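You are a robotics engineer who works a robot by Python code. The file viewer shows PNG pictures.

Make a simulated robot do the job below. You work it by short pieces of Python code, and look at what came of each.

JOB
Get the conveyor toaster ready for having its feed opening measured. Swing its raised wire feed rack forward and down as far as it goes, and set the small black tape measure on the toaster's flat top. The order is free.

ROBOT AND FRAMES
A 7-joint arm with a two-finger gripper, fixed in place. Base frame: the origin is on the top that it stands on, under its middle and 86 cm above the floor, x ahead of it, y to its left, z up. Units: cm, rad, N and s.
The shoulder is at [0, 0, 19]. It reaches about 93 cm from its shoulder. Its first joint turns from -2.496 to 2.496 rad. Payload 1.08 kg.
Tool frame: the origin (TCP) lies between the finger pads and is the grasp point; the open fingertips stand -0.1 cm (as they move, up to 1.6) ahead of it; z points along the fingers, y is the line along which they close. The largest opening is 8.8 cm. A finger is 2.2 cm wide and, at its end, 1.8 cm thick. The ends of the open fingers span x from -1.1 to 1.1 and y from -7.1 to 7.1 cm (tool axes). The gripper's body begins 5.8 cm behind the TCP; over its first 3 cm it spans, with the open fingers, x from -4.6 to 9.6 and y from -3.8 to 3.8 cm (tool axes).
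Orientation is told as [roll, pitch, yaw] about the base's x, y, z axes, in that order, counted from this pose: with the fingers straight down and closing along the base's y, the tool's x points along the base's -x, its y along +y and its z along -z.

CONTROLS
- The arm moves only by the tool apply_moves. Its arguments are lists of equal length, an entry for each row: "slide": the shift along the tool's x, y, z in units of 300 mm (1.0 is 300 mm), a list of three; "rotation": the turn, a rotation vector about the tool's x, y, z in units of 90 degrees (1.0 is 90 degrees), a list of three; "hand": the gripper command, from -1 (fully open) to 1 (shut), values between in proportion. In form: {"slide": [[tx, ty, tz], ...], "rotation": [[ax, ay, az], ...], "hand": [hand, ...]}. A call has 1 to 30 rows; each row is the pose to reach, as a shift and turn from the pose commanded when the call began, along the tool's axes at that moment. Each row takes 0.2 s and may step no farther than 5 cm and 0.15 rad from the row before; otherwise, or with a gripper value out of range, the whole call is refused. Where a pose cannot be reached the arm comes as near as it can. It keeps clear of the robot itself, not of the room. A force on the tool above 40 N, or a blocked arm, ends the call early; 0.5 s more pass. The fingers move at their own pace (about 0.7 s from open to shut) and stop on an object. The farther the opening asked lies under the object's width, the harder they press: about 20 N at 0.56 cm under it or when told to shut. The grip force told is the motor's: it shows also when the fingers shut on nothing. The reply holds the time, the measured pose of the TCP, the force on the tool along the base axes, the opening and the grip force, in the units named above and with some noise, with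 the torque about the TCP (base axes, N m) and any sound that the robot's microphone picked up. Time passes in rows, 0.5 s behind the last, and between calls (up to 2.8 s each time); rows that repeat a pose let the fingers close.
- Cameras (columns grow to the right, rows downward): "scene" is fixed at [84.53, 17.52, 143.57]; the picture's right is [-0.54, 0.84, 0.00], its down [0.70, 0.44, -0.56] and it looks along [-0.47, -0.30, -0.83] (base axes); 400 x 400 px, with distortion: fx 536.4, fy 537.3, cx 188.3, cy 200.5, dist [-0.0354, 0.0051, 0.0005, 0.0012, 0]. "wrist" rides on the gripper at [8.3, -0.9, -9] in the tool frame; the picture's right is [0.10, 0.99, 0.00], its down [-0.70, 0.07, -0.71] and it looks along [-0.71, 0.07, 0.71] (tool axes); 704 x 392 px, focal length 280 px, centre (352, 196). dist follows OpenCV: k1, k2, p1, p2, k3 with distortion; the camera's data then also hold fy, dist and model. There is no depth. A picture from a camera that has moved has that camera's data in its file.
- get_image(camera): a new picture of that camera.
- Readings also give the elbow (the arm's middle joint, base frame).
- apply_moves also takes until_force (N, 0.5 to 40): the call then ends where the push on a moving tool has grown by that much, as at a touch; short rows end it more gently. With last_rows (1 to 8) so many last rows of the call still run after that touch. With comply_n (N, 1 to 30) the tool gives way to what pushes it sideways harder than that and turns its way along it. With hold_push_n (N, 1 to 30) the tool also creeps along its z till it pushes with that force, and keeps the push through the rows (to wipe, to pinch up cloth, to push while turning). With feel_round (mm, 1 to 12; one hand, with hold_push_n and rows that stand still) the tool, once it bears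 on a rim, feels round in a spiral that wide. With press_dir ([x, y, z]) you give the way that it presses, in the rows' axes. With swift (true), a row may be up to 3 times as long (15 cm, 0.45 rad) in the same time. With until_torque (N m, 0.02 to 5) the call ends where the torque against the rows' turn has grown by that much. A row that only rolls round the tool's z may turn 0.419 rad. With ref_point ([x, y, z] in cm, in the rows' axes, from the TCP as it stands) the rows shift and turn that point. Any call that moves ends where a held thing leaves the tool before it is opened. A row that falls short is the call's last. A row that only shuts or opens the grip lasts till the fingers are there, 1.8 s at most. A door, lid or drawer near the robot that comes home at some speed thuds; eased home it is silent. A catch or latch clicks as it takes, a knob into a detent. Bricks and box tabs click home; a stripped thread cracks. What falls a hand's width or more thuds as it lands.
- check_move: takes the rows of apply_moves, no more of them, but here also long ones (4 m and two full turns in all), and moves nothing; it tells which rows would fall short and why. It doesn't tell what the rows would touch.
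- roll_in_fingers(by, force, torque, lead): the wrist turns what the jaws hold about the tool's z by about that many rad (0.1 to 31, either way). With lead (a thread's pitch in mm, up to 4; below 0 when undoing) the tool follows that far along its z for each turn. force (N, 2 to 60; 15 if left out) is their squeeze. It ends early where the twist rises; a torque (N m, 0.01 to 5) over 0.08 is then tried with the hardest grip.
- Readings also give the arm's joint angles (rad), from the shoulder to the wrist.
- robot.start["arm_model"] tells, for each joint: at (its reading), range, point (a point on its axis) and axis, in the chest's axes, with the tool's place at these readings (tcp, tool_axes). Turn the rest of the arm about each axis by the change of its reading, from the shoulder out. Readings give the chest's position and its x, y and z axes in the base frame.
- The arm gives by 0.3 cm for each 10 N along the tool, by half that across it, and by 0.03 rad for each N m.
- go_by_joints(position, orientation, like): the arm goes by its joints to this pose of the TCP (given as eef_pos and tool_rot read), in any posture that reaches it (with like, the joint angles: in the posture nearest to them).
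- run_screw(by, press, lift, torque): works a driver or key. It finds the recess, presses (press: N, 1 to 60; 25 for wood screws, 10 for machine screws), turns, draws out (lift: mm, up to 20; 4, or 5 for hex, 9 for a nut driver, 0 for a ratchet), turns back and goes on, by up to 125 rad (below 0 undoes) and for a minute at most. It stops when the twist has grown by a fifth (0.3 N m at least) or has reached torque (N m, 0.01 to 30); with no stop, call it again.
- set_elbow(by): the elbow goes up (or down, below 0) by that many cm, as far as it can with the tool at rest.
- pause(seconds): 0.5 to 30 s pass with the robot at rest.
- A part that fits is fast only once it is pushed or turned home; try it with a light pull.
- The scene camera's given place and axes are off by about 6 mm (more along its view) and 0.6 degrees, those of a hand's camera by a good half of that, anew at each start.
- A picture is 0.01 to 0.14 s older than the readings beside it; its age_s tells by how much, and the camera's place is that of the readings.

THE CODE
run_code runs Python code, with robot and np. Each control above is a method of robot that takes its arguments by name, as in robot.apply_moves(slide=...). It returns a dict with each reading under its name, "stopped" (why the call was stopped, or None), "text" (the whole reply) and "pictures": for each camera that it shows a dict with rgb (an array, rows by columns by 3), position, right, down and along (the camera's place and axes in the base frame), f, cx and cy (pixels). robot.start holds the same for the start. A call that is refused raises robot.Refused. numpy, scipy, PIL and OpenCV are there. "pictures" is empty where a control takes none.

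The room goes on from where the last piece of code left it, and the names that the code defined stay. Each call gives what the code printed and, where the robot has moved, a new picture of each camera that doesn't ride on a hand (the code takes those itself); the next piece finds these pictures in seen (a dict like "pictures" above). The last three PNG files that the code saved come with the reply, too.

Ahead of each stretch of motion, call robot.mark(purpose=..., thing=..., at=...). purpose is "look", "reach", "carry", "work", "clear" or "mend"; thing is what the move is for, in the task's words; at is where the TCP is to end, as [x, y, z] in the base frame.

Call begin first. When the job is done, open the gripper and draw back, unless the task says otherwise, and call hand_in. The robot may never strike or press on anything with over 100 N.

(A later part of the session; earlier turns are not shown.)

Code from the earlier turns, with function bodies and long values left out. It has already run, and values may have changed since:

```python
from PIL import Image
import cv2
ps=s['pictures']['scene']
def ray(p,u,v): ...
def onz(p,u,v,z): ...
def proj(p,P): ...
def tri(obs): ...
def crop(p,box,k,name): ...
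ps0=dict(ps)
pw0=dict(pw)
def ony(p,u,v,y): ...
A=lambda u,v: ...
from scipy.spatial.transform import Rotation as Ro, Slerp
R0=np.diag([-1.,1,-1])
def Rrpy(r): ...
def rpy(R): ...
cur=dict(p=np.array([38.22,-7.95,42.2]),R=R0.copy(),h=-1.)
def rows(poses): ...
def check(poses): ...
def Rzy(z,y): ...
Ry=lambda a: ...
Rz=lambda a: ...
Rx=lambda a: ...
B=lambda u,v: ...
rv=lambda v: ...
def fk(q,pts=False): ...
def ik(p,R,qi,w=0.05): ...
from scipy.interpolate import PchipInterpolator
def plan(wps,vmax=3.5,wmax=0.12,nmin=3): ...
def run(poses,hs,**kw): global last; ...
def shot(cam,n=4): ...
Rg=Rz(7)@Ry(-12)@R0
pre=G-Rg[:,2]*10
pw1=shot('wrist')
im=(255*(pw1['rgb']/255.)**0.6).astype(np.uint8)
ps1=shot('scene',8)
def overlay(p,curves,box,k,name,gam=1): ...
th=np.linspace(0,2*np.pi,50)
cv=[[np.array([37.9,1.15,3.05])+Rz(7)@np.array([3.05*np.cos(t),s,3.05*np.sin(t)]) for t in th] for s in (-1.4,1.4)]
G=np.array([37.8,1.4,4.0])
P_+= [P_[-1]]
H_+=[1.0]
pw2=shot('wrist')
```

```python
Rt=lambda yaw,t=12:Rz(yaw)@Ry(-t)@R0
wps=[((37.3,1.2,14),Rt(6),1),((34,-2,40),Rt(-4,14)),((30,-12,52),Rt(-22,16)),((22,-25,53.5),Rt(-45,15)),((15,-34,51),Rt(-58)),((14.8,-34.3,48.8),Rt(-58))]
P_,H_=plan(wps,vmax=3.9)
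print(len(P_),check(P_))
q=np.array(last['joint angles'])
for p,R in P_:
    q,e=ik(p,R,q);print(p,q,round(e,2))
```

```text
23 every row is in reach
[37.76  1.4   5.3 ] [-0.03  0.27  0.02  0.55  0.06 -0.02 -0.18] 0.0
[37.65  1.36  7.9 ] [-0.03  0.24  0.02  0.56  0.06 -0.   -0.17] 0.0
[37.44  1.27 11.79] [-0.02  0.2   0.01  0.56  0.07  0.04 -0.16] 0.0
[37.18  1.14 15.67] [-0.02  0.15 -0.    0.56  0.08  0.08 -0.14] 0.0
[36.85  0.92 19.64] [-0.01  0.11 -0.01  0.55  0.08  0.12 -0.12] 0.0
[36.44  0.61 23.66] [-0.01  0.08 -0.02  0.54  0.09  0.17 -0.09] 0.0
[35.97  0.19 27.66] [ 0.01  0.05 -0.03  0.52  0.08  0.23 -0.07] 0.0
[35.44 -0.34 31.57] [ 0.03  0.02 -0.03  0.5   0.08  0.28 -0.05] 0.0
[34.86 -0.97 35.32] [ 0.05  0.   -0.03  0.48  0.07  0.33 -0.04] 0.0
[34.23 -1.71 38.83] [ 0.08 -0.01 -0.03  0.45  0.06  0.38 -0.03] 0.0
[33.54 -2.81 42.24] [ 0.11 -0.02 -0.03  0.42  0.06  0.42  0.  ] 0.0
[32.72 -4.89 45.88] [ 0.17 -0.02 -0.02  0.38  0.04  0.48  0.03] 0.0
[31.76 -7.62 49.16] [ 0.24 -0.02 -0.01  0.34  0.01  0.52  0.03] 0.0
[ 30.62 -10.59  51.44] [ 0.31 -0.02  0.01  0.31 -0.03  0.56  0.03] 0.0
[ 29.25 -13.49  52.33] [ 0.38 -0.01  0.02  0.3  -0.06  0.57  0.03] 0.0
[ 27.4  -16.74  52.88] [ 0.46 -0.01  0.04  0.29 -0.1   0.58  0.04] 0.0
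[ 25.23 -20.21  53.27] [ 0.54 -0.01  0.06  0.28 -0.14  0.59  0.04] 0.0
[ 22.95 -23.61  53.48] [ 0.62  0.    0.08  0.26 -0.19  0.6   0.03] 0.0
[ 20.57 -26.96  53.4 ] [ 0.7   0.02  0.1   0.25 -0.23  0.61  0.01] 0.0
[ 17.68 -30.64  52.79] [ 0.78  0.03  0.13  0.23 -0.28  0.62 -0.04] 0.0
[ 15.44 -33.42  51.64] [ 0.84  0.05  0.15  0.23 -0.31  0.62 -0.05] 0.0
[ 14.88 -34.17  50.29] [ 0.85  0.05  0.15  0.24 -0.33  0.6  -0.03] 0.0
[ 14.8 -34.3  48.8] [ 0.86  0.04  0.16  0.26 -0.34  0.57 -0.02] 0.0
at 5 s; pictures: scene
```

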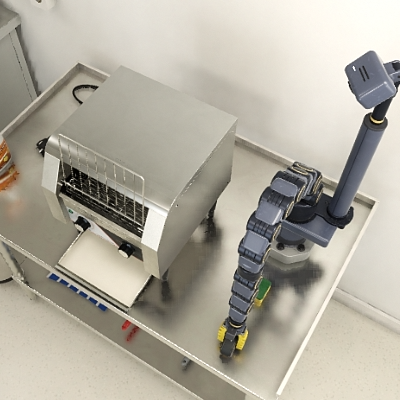

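```python
wps=[((37.3,1.2,14),Rt(6),1),((34,-2,40),Rt(-4,14)),((30,-12,52),Rt(-22,16)),((22,-25,53.5),Rt(-45,15)),((15,-34,51.2),Rt(-58)),((14.8,-34.3,49.2),Rt(-58))]
robot.mark(purpose='carry',thing='small black tape measure',at=[14.8,-34.3,46.2])
r=run(*plan(wps,vmax=3.9))
pw3=shot('wrist');crop(pw3,(0,0,704,392),2,'w.png')
ps3=shot('scene');crop(ps3,(30,30,300,300),4,'s.png')
```

```text
t: 10.2
eef_pos: [14.69, -34.28, 49.19]
tool_rot: [0.0, -0.208, -1.013]
ft_force: [-0.5, -0.3, -2.3]
moment: [0.0, 0.03, 0.0]
width: 2.7
grip_force: 22.0
joint angles: [0.805, 0.04, 0.187, 0.255, -0.401, 0.585, 0.0]
elbow: [2.4, -14.45, 67.24]
joints allow a turn about the tool's z of: [3.316, -3.142]
chest position: [-0.0, 0.05, 27.47]
chest axes: [[1.0, 0.0, 0.0], [0.0, 1.0, 0.0], [0.0, 0.0, 1.0]]
at 10 s; pictures: scene, w.png, s.png
```

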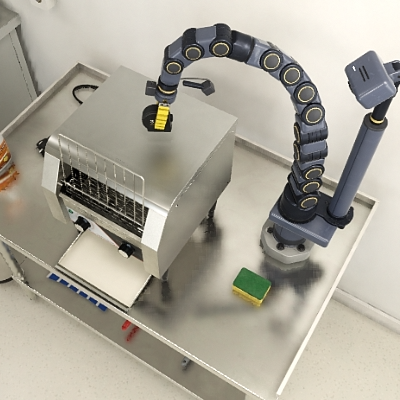

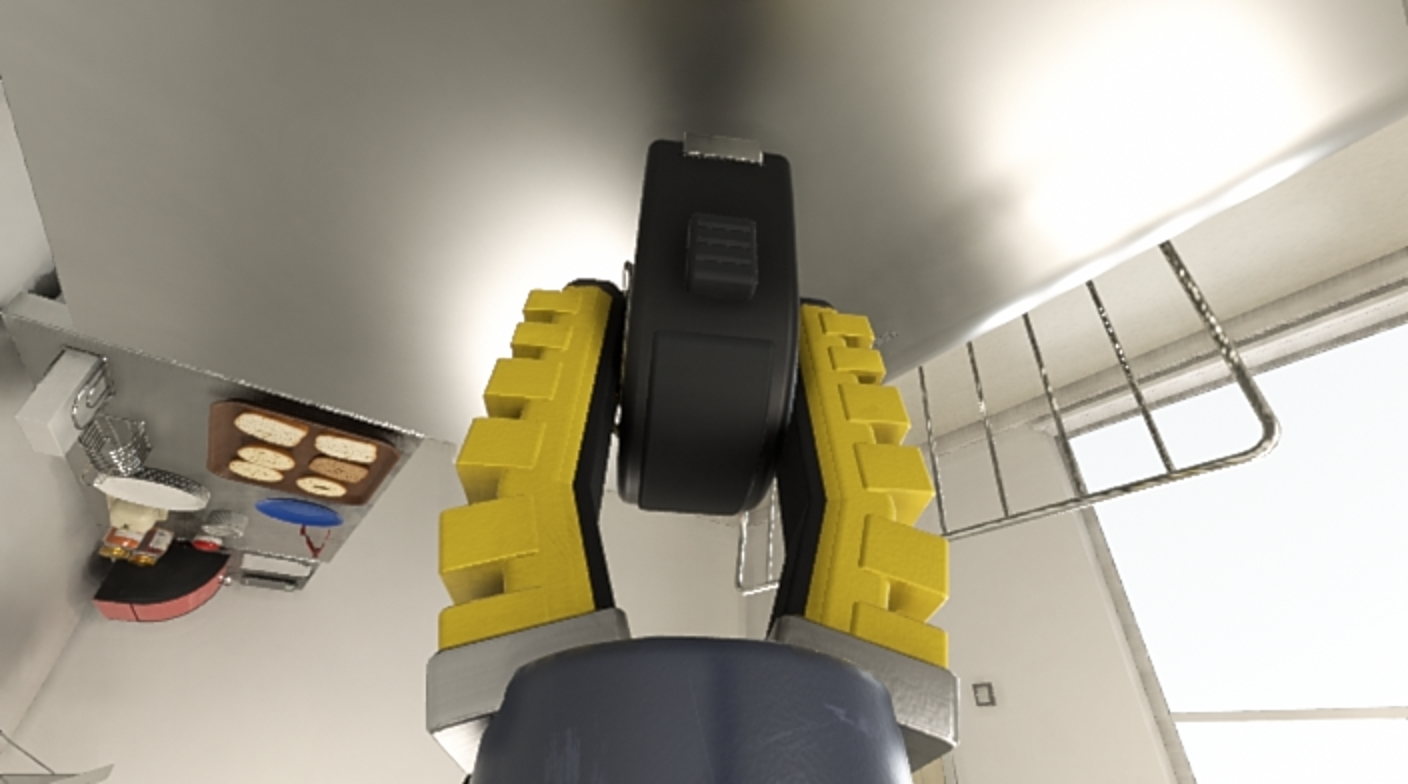

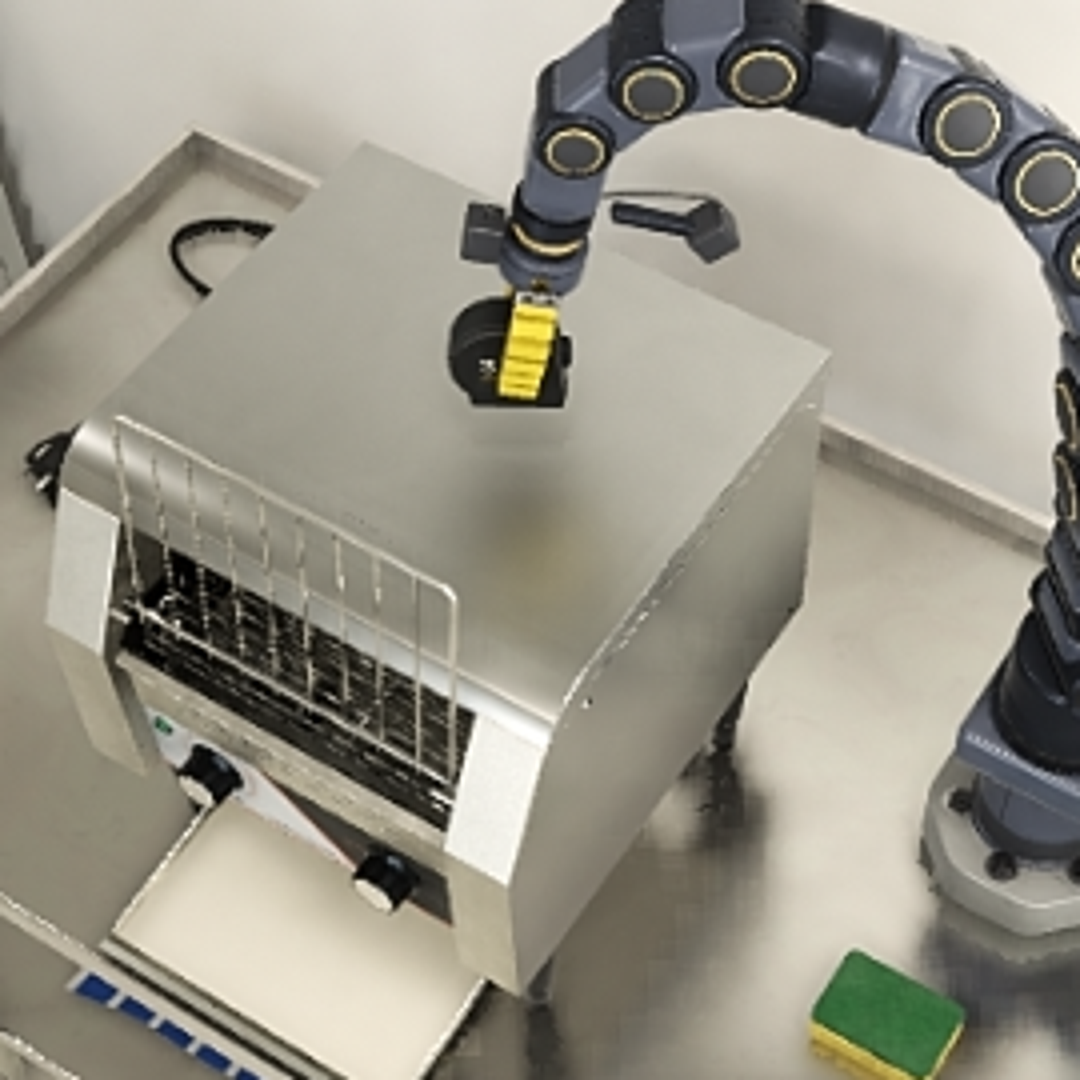

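```python
W=lambda u,v:(u/2-.5,v/2-.5)
print('rear far corner',tri([(pw3,*W(73,333)),(ps,120.5,65.5)]))
print('rack near',tri([(pw3,*W(1286,446)),(ps,*A(799,474))]))
print('rack far',tri([(pw3,*W(739,593)),(ps,*A(202,166))]))
for a,b in [((1172,474),(730,443)),((1084,498),(660,408)),((1008,517),(588,368)),((945,536),(525,338))]:print(tri([(pw3,*W(*a)),(ps,*A(*b))]))
zs=np.arange(48.8,44.9,-0.3)
r=run([(np.array([14.8,-34.3,z]),Rt(-58)) for z in zs],[1]*len(zs),until_force=3)
```

```text
rear far corner (array([ -2.24, -59.97,  40.82]), [np.float64(0.017306994661549665), np.float64(0.017306994661538323)])
rack near (array([ 30.58, -27.94,  48.7 ]), [np.float64(0.3878697256933043), np.float64(0.3878697256933231)])
rack far (array([ 30.86, -52.45,  48.46]), [np.float64(0.28887015778653946), np.float64(0.28887015778653735)])
(array([ 30.69, -30.65,  48.53]), [np.float64(0.30172571708826423), np.float64(0.30172571708827417)])
(array([ 30.77, -33.36,  48.51]), [np.float64(0.3069659708195668), np.float64(0.3069659708195568)])
(array([ 30.76, -36.2 ,  48.48]), [np.float64(0.3862145406100745), np.float64(0.38621454061008353)])
(array([ 30.8 , -38.85,  48.45]), [np.float64(0.23517065678174845), np.float64(0.2351706567817583)])
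t: 13.6
eef_pos: [14.77, -34.29, 45.45]
tool_rot: [0.0, -0.208, -1.013]
ft_force: [0.6, 0.4, -0.2]
moment: [-0.05, 0.01, 0.0]
width: 2.7
grip_force: 21.9
joint angles: [0.846, 0.028, 0.202, 0.314, -0.422, 0.524, 0.038]
elbow: [1.77, -14.9, 66.2]
joints allow a turn about the tool's z of: [3.491, -3.316]
chest position: [-0.0, 0.05, 27.47]
chest axes: [[1.0, 0.0, 0.0], [0.0, 1.0, 0.0], [0.0, 0.0, 1.0]]
stopped in row 13: the force on the tool changed by as much as was asked; the commanded pose now lies on the row's line, as far along as the tool got
at 14 s; pictures: scene
```

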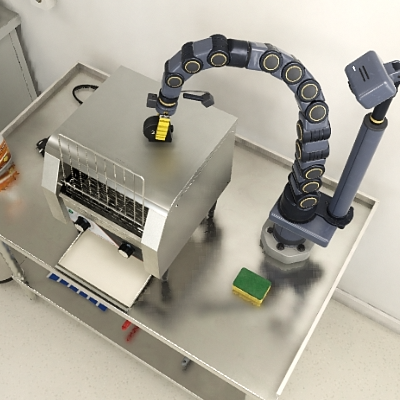

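```python
H=np.array([33.3,-29.2,32.0]);RAD=14.5
def rackpose(a,tilt,rad=None):
    t=np.radians(tilt)
    return H+Ry(a)@np.array([0,0,rad or RAD]),Ry(a)@Rzy([0,-np.cos(t),-np.sin(t)],[1,0,0])
Gp,GR=rackpose(-9,35);pre=Gp-GR[:,2]*6.5
print(Gp,pre)
wps=[((14.2,-33.3,51.5),Rt(-58,14),-0.3),((22,-26,54),Rt(-72,32),-0.1),(pre,GR,0.1)]
P_,H_=plan(wps)
arc=[rackpose(a,np.interp(a,[0,80],[35,20])) for a in range(-9,112,10)]
print(check(P_));print(check([w[:2] for w in wps]+arc))
def dbox(P):
    lo=np.array([-2.3,-60,0]);hi=np.array([36.3,-22.1,41.2]);return np.linalg.norm(np.maximum(0,np.maximum(lo-P,P-hi)),axis=-1)
q=np.array(last['joint angles'])
for p,R in P_+arc:
    q,e=ik(p,R,q);L=fk(q,True)[2]
    body=np.array([p+R@np.array([x,y,z]) for x in np.linspace(-4.6,9.6,10) for y in(-3.8,0,3.8) for z in(-5.8,-9)])
    print(p,q,round(e,2),'links',dbox(L[:-1]).min().round(1),'body',dbox(body).min().round(1))
```

```text
[ 31.03 -29.2   46.32] [ 30.45 -23.88  50.  ]
every row is in reach
every row is in reach
[ 14.51 -34.24  46.86] [ 0.84  0.03  0.2   0.3  -0.41  0.54  0.02] 0.0 links 16.9 body 9.3
[ 14.25 -33.92  49.46] [ 0.83  0.03  0.18  0.27 -0.39  0.58 -0.  ] 0.0 links 19.5 body 11.7
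[ 14.24 -33.12  51.72] [ 0.82  0.02  0.17  0.25 -0.38  0.59  0.01] 0.0 links 21.6 body 13.6
[ 15.79 -31.1   52.83] [ 0.79 -0.01  0.13  0.29 -0.36  0.55  0.16] 0.0 links 22.1 body 13.8
[ 18.63 -28.36  53.61] [ 0.74 -0.03  0.07  0.32 -0.32  0.52  0.35] 0.0 links 22.1 body 13.8
[ 21.44 -26.26  53.98] [ 0.68 -0.05  0.    0.34 -0.29  0.49  0.52] 0.0 links 22.1 body 13.9
[ 23.48 -25.45  53.91] [ 0.65 -0.05 -0.05  0.36 -0.27  0.45  0.67] 0.0 links 22.1 body 13.4
[ 25.39 -24.81  53.49] [ 0.61 -0.05 -0.11  0.38 -0.25  0.42  0.82] 0.0 links 21.5 body 12.7
[ 27.19 -24.32  52.71] [ 0.58 -0.05 -0.18  0.39 -0.24  0.39  0.98] 0.0 links 20.4 body 11.7
[ 28.89 -23.99  51.55] [ 0.55 -0.04 -0.25  0.4  -0.22  0.36  1.15] 0.0 links 18.9 body 10.5
[ 29.94 -23.89  50.57] [ 0.53 -0.03 -0.29  0.41 -0.21  0.35  1.26] 0.0 links 17.8 body 9.6
[ 30.45 -23.88  50.  ] [ 0.53 -0.03 -0.32  0.42 -0.21  0.34  1.32] 0.0 links 17.1 body 9.1
[ 31.03 -29.2   46.32] [ 0.64  0.   -0.31  0.44 -0.23  0.27  1.34] 0.0 links 11.9 body 2.6
[ 33.55 -29.2   46.5 ] [ 0.65  0.05 -0.32  0.37 -0.29  0.35  1.26] 0.0 links 12.1 body 3.0
[ 36.07 -29.2   46.23] [ 0.65  0.1  -0.33  0.32 -0.37  0.42  1.2 ] 0.0 links 11.5 body 2.6
[ 38.5  -29.2   45.54] [ 0.65  0.16 -0.33  0.26 -0.49  0.48  1.13] 0.0 links 11.1 body 2.3
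[ 40.77 -29.2   44.43] [ 0.62  0.21 -0.33  0.22 -0.62  0.54  1.03] 0.0 links 11.3 body 2.5
[ 42.81 -29.2   42.94] [ 0.59  0.26 -0.32  0.18 -0.77  0.58  0.92] 0.0 links 11.9 body 2.1
[ 44.57 -29.2   41.13] [ 0.55  0.31 -0.31  0.16 -0.91  0.61  0.8 ] 0.0 links 12.9 body 2.5
[ 45.98 -29.2   39.03] [ 0.52  0.35 -0.3   0.15 -1.04  0.62  0.68] 0.0 links 14.1 body 3.0
[ 47.01 -29.2   36.72] [ 0.49  0.38 -0.29  0.14 -1.14  0.63  0.58] 0.0 links 15.2 body 3.6
[ 47.62 -29.2   34.27] [ 0.48  0.41 -0.29  0.15 -1.21  0.63  0.49] 0.0 links 15.7 body 4.1
[ 47.8  -29.2   31.75] [ 0.46  0.44 -0.28  0.15 -1.28  0.64  0.38] 0.0 links 15.8 body 4.7
[ 47.53 -29.2   29.23] [ 0.46  0.46 -0.28  0.16 -1.33  0.65  0.3 ] 0.0 links 15.5 body 4.0
[ 46.84 -29.2   26.8 ] [ 0.46  0.47 -0.28  0.18 -1.36  0.65  0.23] 0.0 links 14.7 body 3.1
at 14 s; pictures: scene
```

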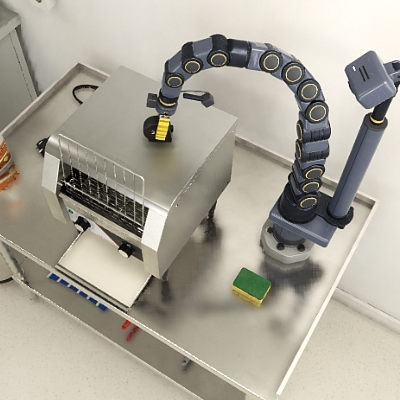

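```python
up=np.array([14.6,-33.4,51.3])
robot.mark(purpose='clear',thing='small black tape measure',at=list(up))
cur['h']=-0.3
P_,H_=plan([(up,Rt(-58,13),-0.3)],vmax=3)
r=run([(cur['p'].copy(),cur['R'])]+P_,[-0.3]+H_)
pw4=shot('wrist');crop(pw4,(0,0,704,392),2,'c.png')
if not r['stopped']:
    robot.mark(purpose='reach',thing='wire feed rack',at=list(Gp))
    r=run(*plan([((22,-26,53.5),Rt(-72,32),-0.1),(pre,GR,0.1)]))
pw5=shot('wrist');crop(pw5,(0,0,704,392),2,'w.png')
ps5=shot('scene');crop(ps5,(30,80,230,280),5,'s.png')
```

```text
t: 15.3
eef_pos: [14.54, -33.33, 51.25]
tool_rot: [0.0, -0.225, -1.011]
ft_force: [0.2, -0.6, 0.5]
moment: [0.01, 0.02, 0.02]
width: 5.82
grip_force: 3.9
joint angles: [0.791, 0.033, 0.176, 0.243, -0.396, 0.604, -0.002]
elbow: [2.29, -13.44, 68.08]
joints allow a turn about the tool's z of: [3.316, -3.142]
chest position: [-0.0, 0.05, 27.47]
chest axes: [[1.0, 0.0, 0.0], [0.0, 1.0, 0.0], [0.0, 0.0, 1.0]]
t: 19.0
eef_pos: [30.38, -23.86, 49.83]
tool_rot: [0.273, -0.942, -1.798]
ft_force: [0.3, -0.2, 0.2]
moment: [-0.02, 0.0, 0.01]
width: 4.11
grip_force: 3.7
joint angles: [0.351, -0.012, -0.18, 0.429, -0.579, 0.367, 1.545]
elbow: [12.22, 2.56, 65.52]
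joints allow a turn about the tool's z of: [1.92, -4.712]
chest position: [-0.0, 0.05, 27.47]
chest axes: [[1.0, 0.0, 0.0], [0.0, 1.0, 0.0], [0.0, 0.0, 1.0]]
at 19 s; pictures: scene, c.png, w.png, s.png
```

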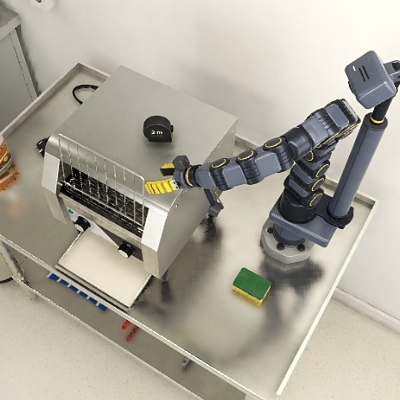

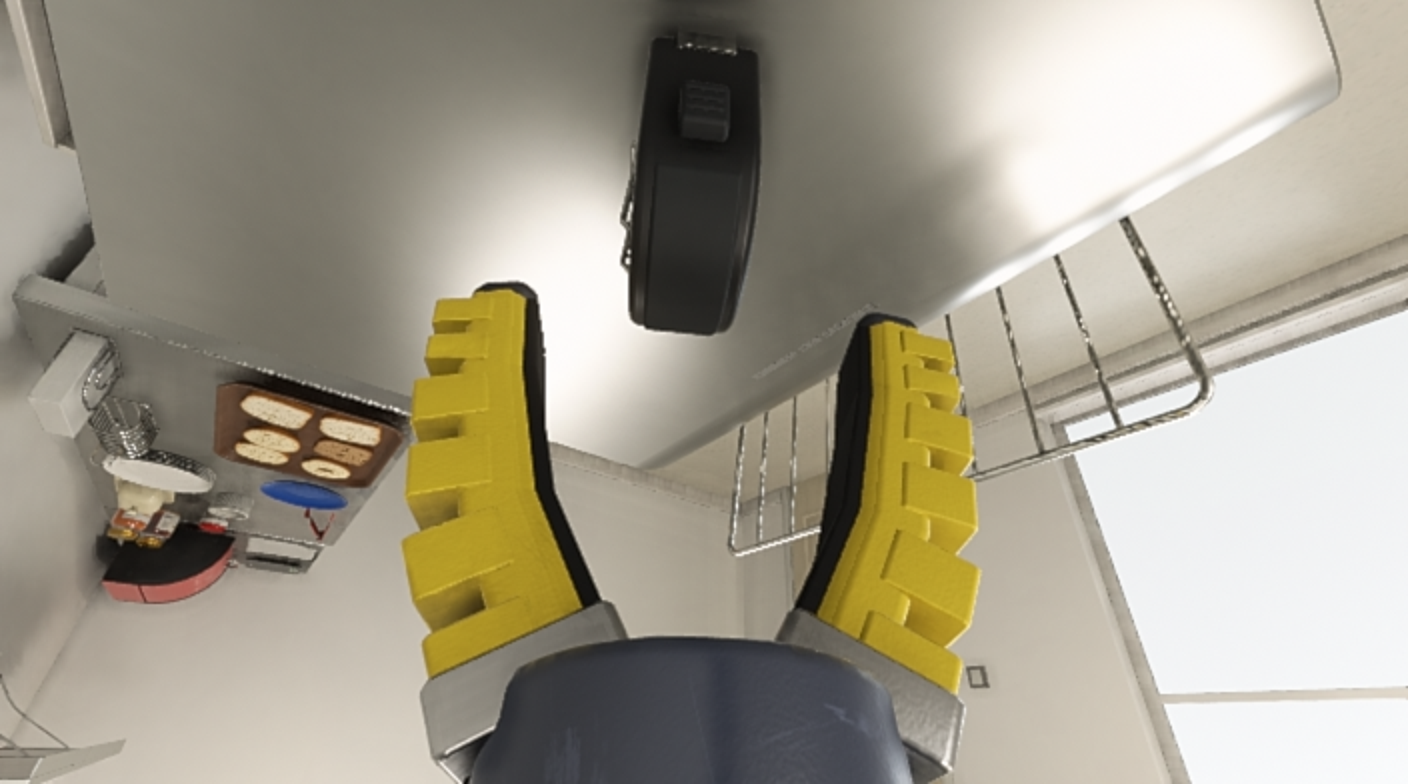

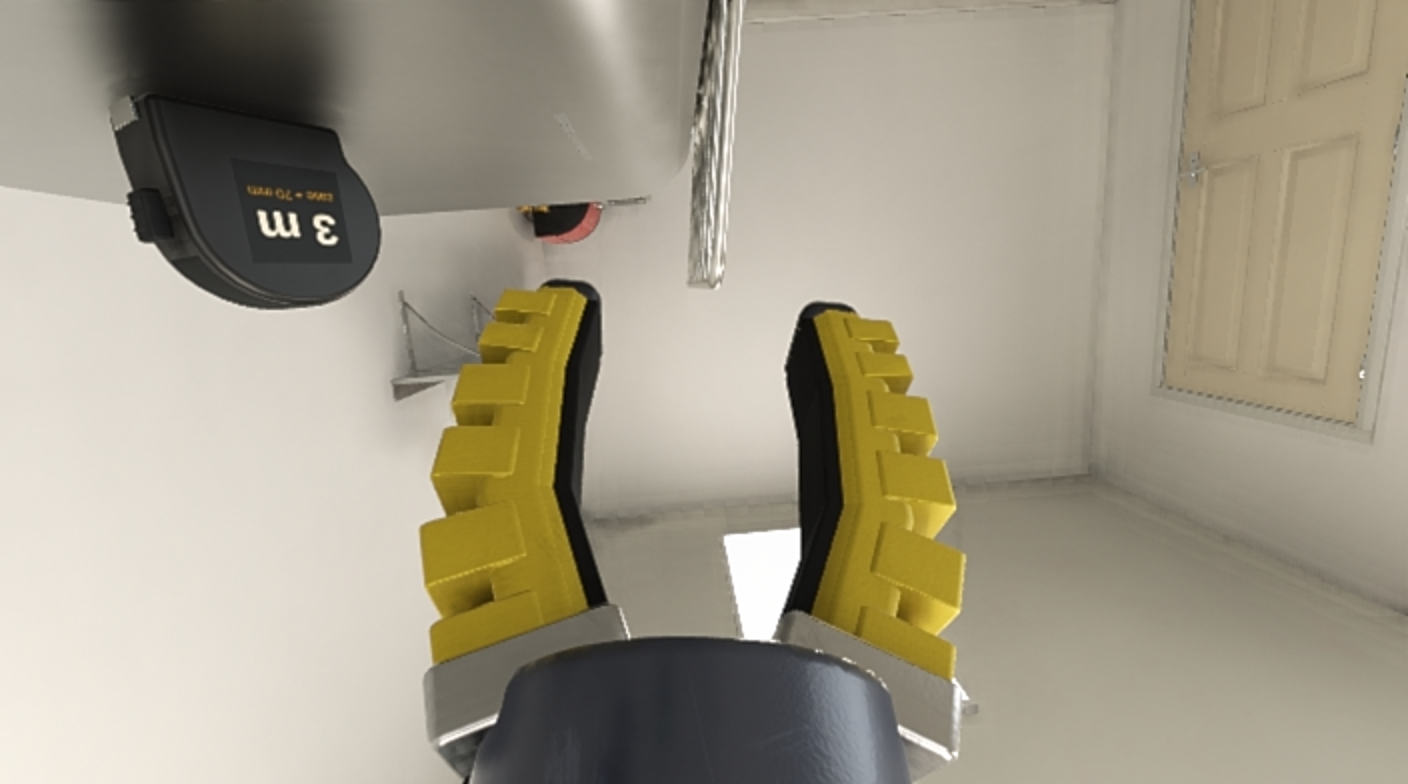

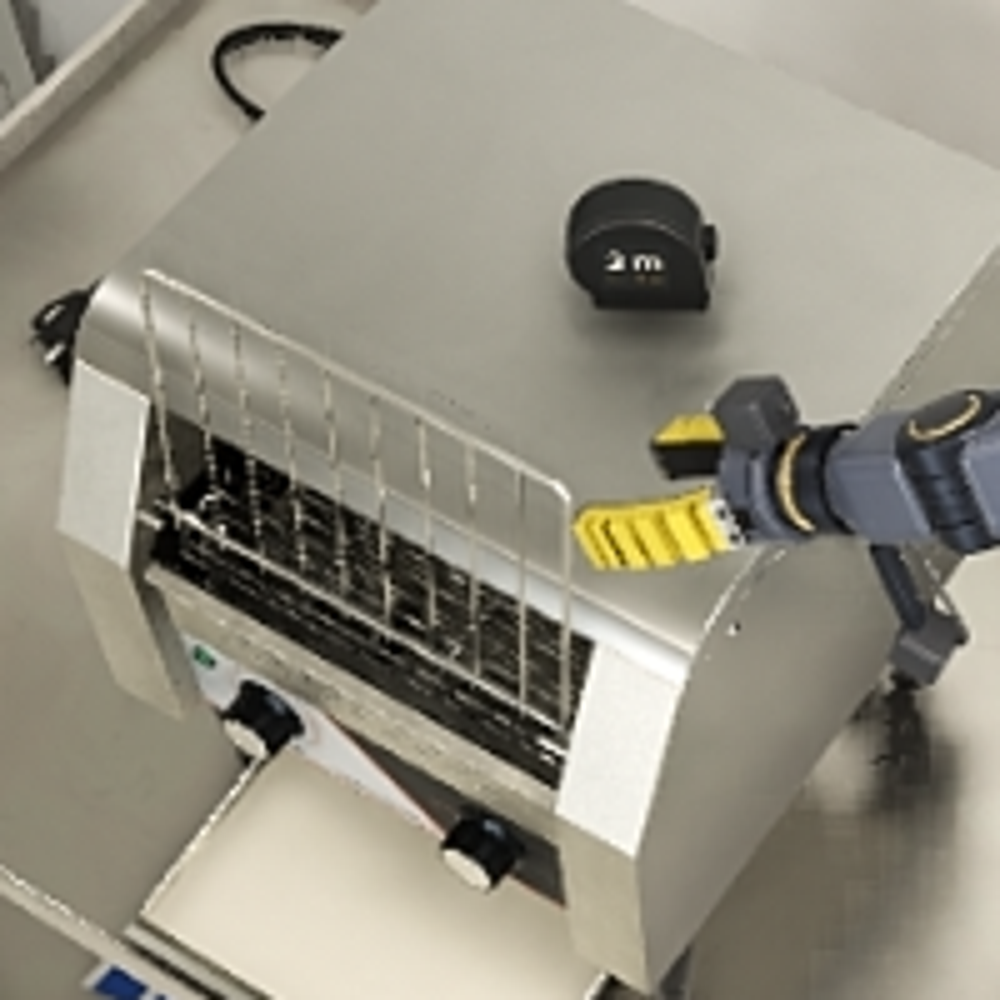

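```python
crop(pw5,(320,0,400,160),7,'c.png')
print('corner',tri([(pw3,*W(1286,446)),(pw4,*W(1215,402)),(pw5,*W(718,284))]))
print('far',tri([(pw3,*W(739,593)),(pw4,*W(730,556)),(pw5,*W(691,285))]))
for uv in [(718,270),(727,150),(738,5)]: print(ony(pw5,*W(*uv),-28.1))
for uv in [(790,815),(785,845)]: print([ony(ps,*A(*uv),y) for y in (-28.4,-27.2)])
for uv in [(245,505),(205,512),(222,497)]: print([ony(ps,*A(*uv),y) for y in (-52.7,-54)])
big=np.mean([ps0['rgb'],ps1['rgb'],shot('scene',16)['rgb']],0).astype(np.uint8)
crop(big,(50,160,160,245),12,'a.png')
```

```text
corner (array([ 30.95, -27.65,  48.32]), [np.float64(0.08373280371801248), np.float64(0.04518709708702382), np.float64(0.09575303827249225)])
far (array([ 30.96, -52.31,  48.19]), [np.float64(0.08068766859808135), np.float64(0.10568969807199068), np.float64(0.1845277377496184)])
[ 30.98 -28.1   47.84]
[ 31.46 -28.1   44.64]
[ 31.99 -28.1   41.07]
[array([ 33.07, -28.4 ,  31.63]), array([ 34.42, -27.2 ,  34.56])]
[array([ 33.55, -28.4 ,  30.27]), array([ 34.88, -27.2 ,  33.23])]
[array([ 33.25, -52.7 ,  32.29]), array([ 32.3 , -54.  ,  30.23])]
[array([ 35.01, -52.7 ,  33.91]), array([ 34.1 , -54.  ,  31.88])]
[array([ 34.1 , -52.7 ,  33.78]), array([ 33.17, -54.  ,  31.74])]
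at 19 s; pictures: c.png, a.png
```

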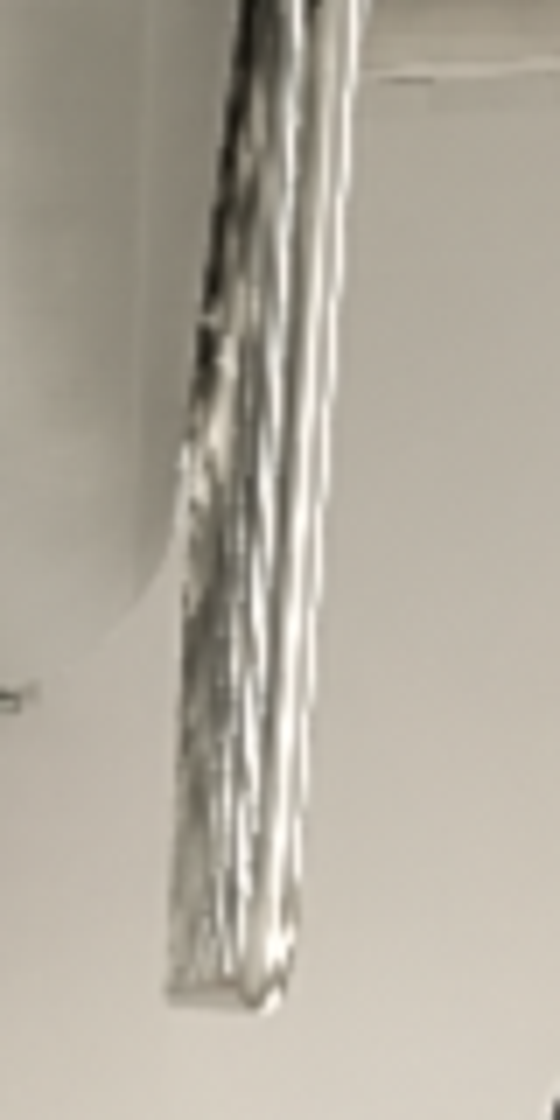

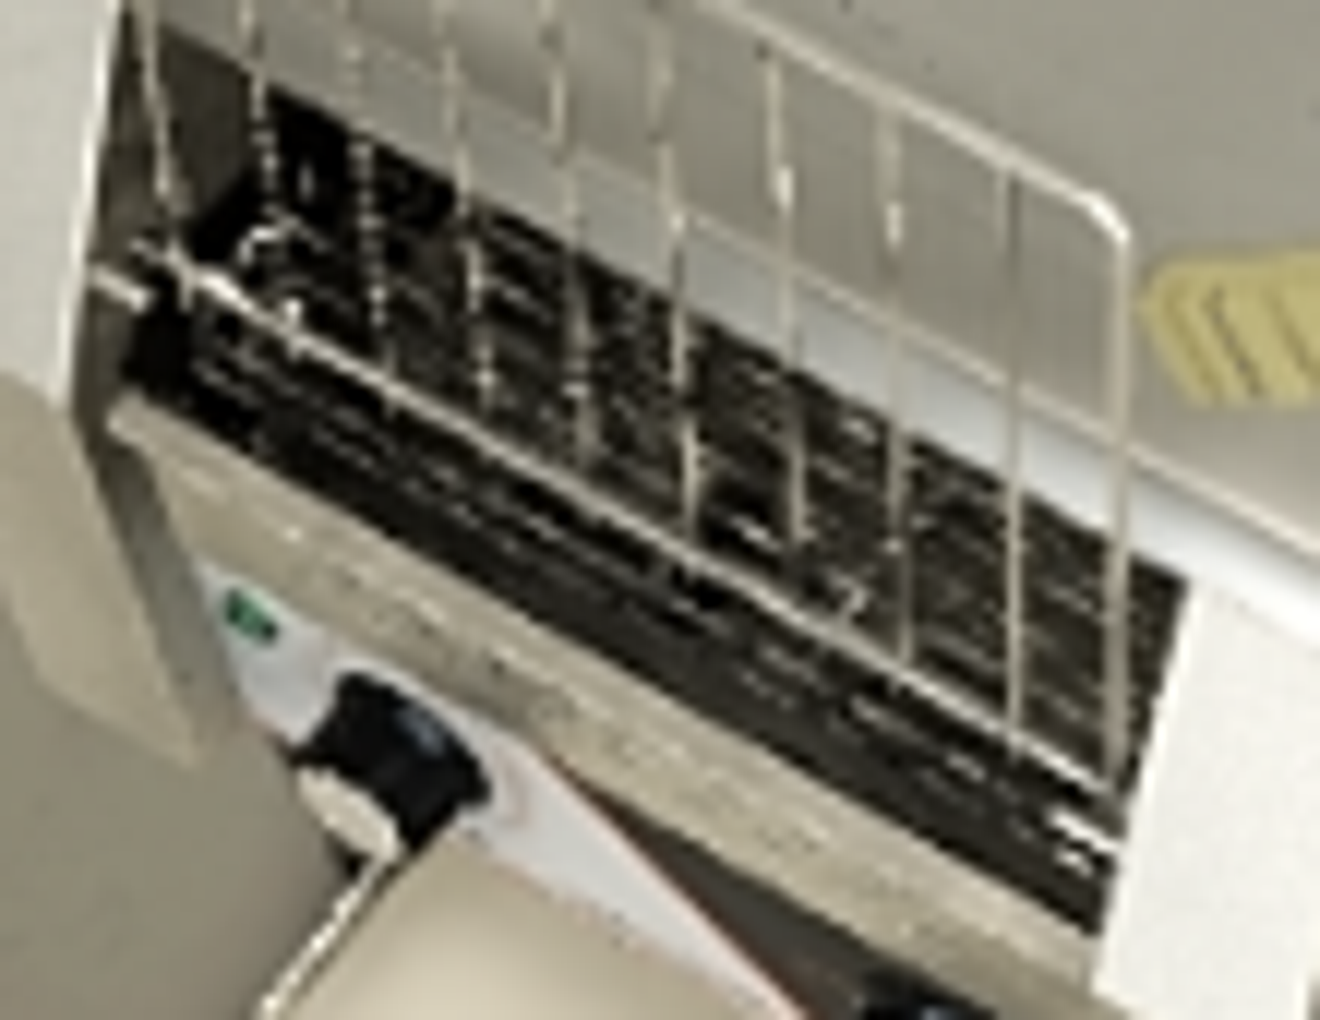

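```python
H=np.array([33.38,-29.1,31.7]);RAD=14.5
Gp,GR=rackpose(-8.5,35)
robot.mark(purpose='reach',thing='wire feed rack',at=list(Gp))
P_,H_=plan([(Gp,GR,0.3)],vmax=2.0)
r=run(P_+[P_[-1]],H_+[0.86])
pw6=shot('wrist');crop(pw6,(200,0,500,392),3,'w.png')
ps6=shot('scene');crop(ps6,(100,130,220,250),8,'s.png')
```

```text
t: 20.9
eef_pos: [31.35, -29.1, 46.03]
tool_rot: [0.262, -0.946, -1.784]
ft_force: [1.0, 0.3, -0.4]
moment: [0.0, -0.01, 0.0]
width: 0.89
grip_force: 3.8
joint angles: [0.494, 0.017, -0.185, 0.447, -0.614, 0.291, 1.574]
elbow: [15.43, -0.63, 63.65]
joints allow a turn about the tool's z of: [2.094, -4.887]
chest position: [-0.0, 0.05, 27.47]
chest axes: [[1.0, 0.0, 0.0], [0.0, 1.0, 0.0], [0.0, 0.0, 1.0]]
at 21 s; pictures: scene, w.png, s.png
```

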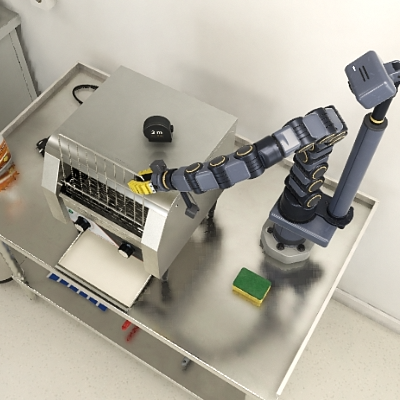

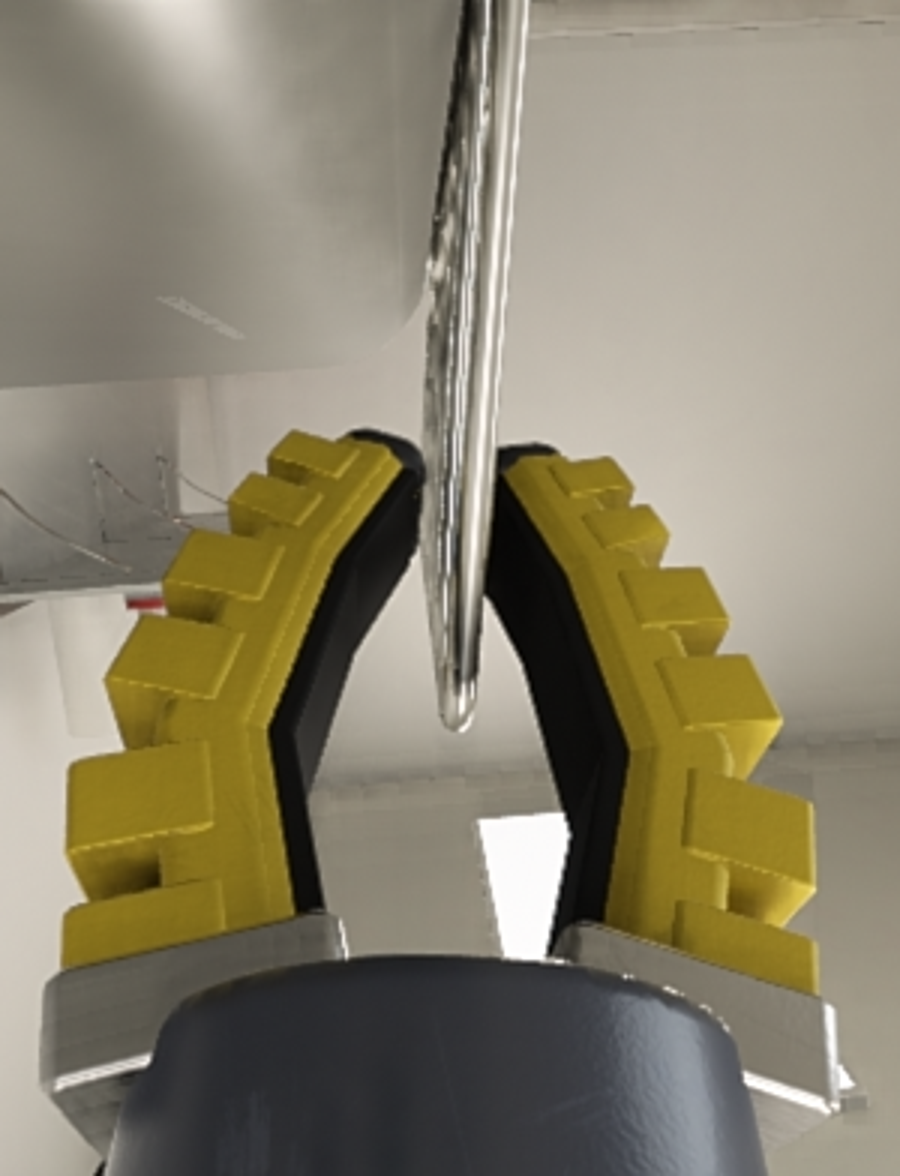

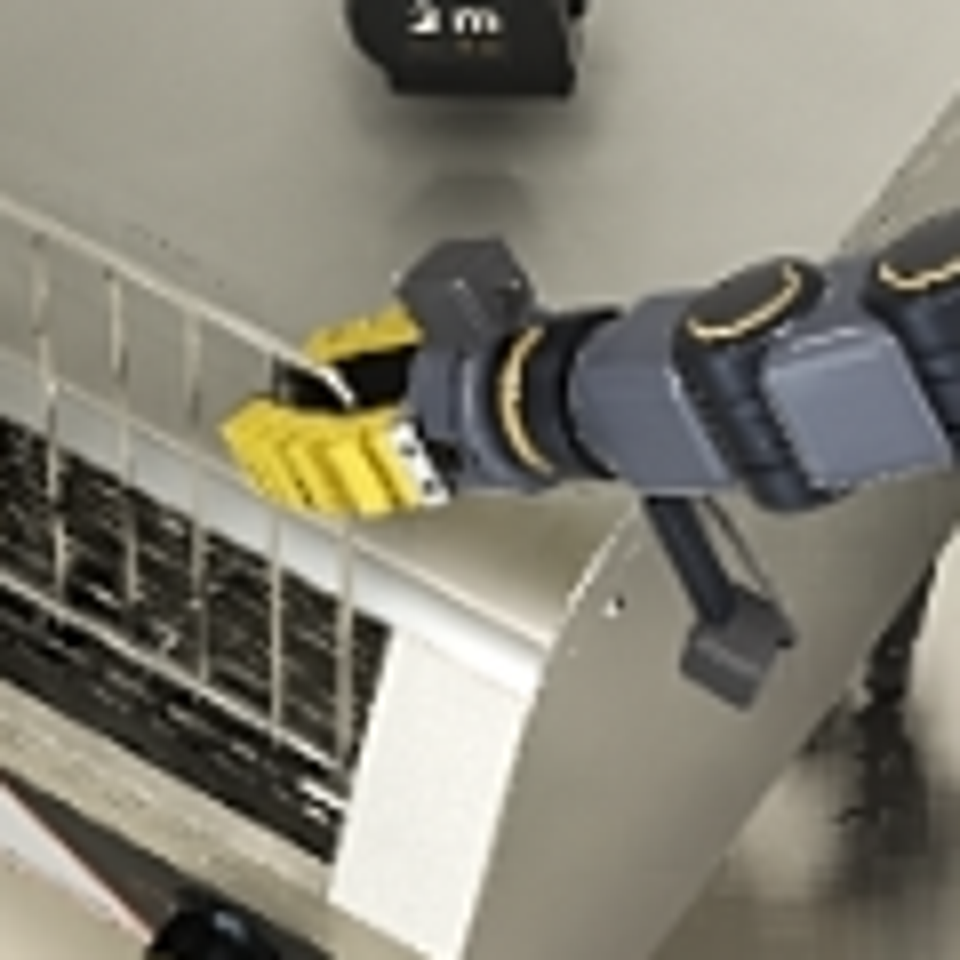

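```python
tl=lambda a:np.interp(a,[0,80],[35,20])
robot.mark(purpose='work',thing='wire feed rack',at=list(rackpose(75,20)[0]))
aa=np.r_[-7,-4.5,np.linspace(-1,50,13)]
r=run([rackpose(a,tl(a)) for a in aa],[0.86]*len(aa),until_force=7)
pw7=shot('wrist');crop(pw7,(0,0,704,392),2,'w.png')
ps7=shot('scene');crop(ps7,(10,110,210,310),5,'s.png')
```

```text
t: 27.2
eef_pos: [44.41, -29.18, 40.93]
tool_rot: [-1.22, -0.623, -0.564]
ft_force: [0.0, -0.7, 0.0]
moment: [-0.06, 0.0, 0.01]
width: 0.89
grip_force: 4.0
joint angles: [0.494, 0.307, -0.272, 0.175, -0.93, 0.599, 0.843]
elbow: [34.13, -4.27, 50.47]
joints allow a turn about the tool's z of: [2.269, -3.84]
chest position: [-0.0, 0.05, 27.47]
chest axes: [[1.0, 0.0, 0.0], [0.0, 1.0, 0.0], [0.0, 0.0, 1.0]]
heard: thud
at 27 s; pictures: scene, w.png, s.png
```

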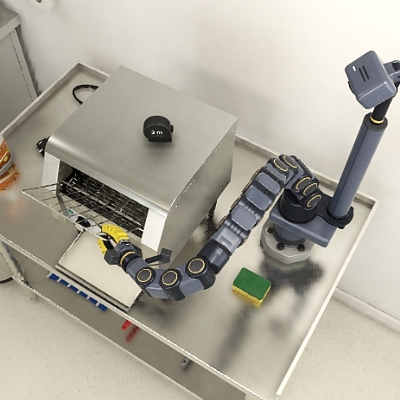

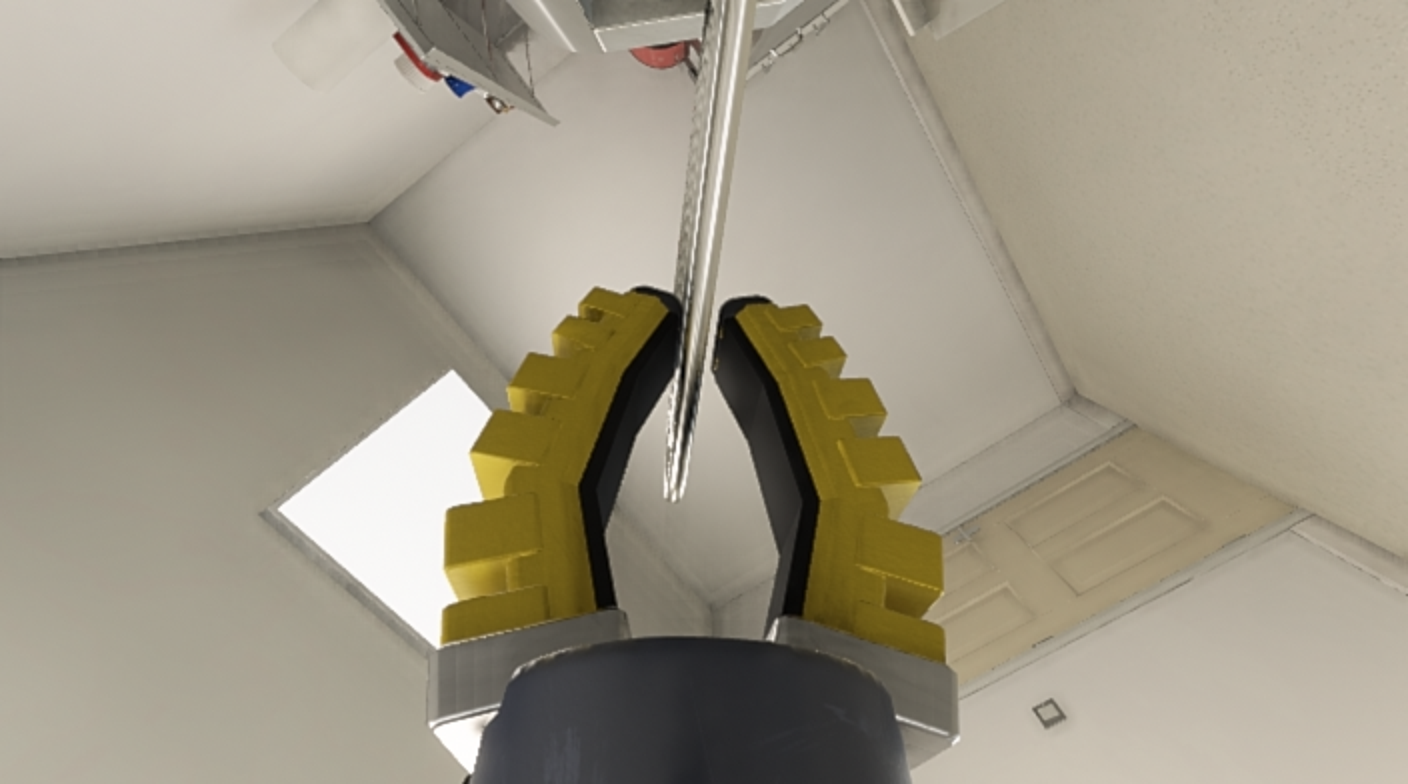

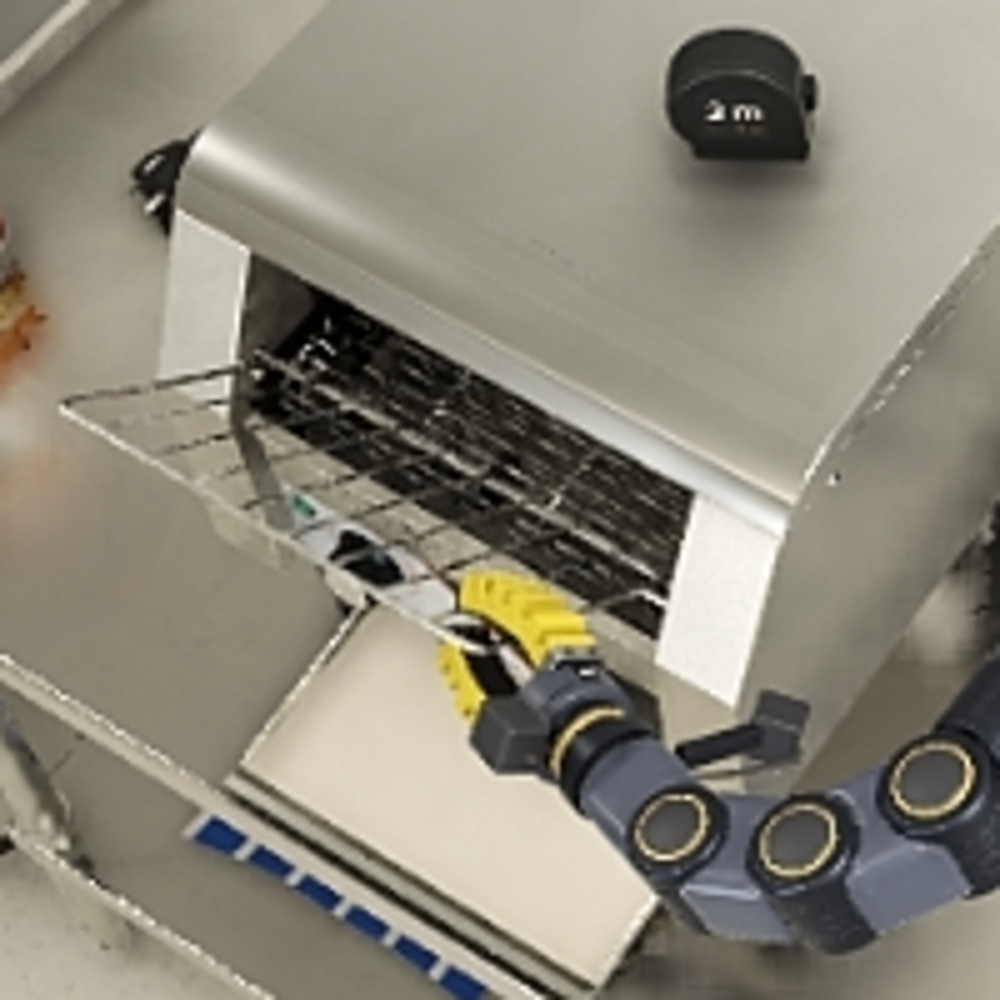

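```python
ps7=shot('scene',8)
crop(ps7,(0,0,400,400),3,'s.png')
d=np.abs(ps7['rgb'].astype(int)-ps0['rgb'].astype(int)).max(2)
Image.fromarray(np.clip(d*4,0,255).astype(np.uint8)).resize((1200,1200)).save('d.png')
for uv in [(675,495),(700,300),(735,10)]: 
    P=ony(pw7,*W(*uv),-27.9);print(P,np.degrees(np.arctan2(P[0]-H[0],P[2]-H[2])),np.hypot(P[0]-H[0],P[2]-H[2]))
print(ony(ps7,10+60/5-.5,110+405/5-.5,-52.66))
```

```text
[ 45.73 -27.9   42.92] 47.72864835678168 16.684789422500963
[ 42.66 -27.9   40.12] 47.797016915615075 12.530926410563179
[ 39.2  -27.9   36.99] 47.70830325516996 7.861427130487774
[ 45.48 -52.66  43.09]
at 27 s; pictures: s.png, d.png
```

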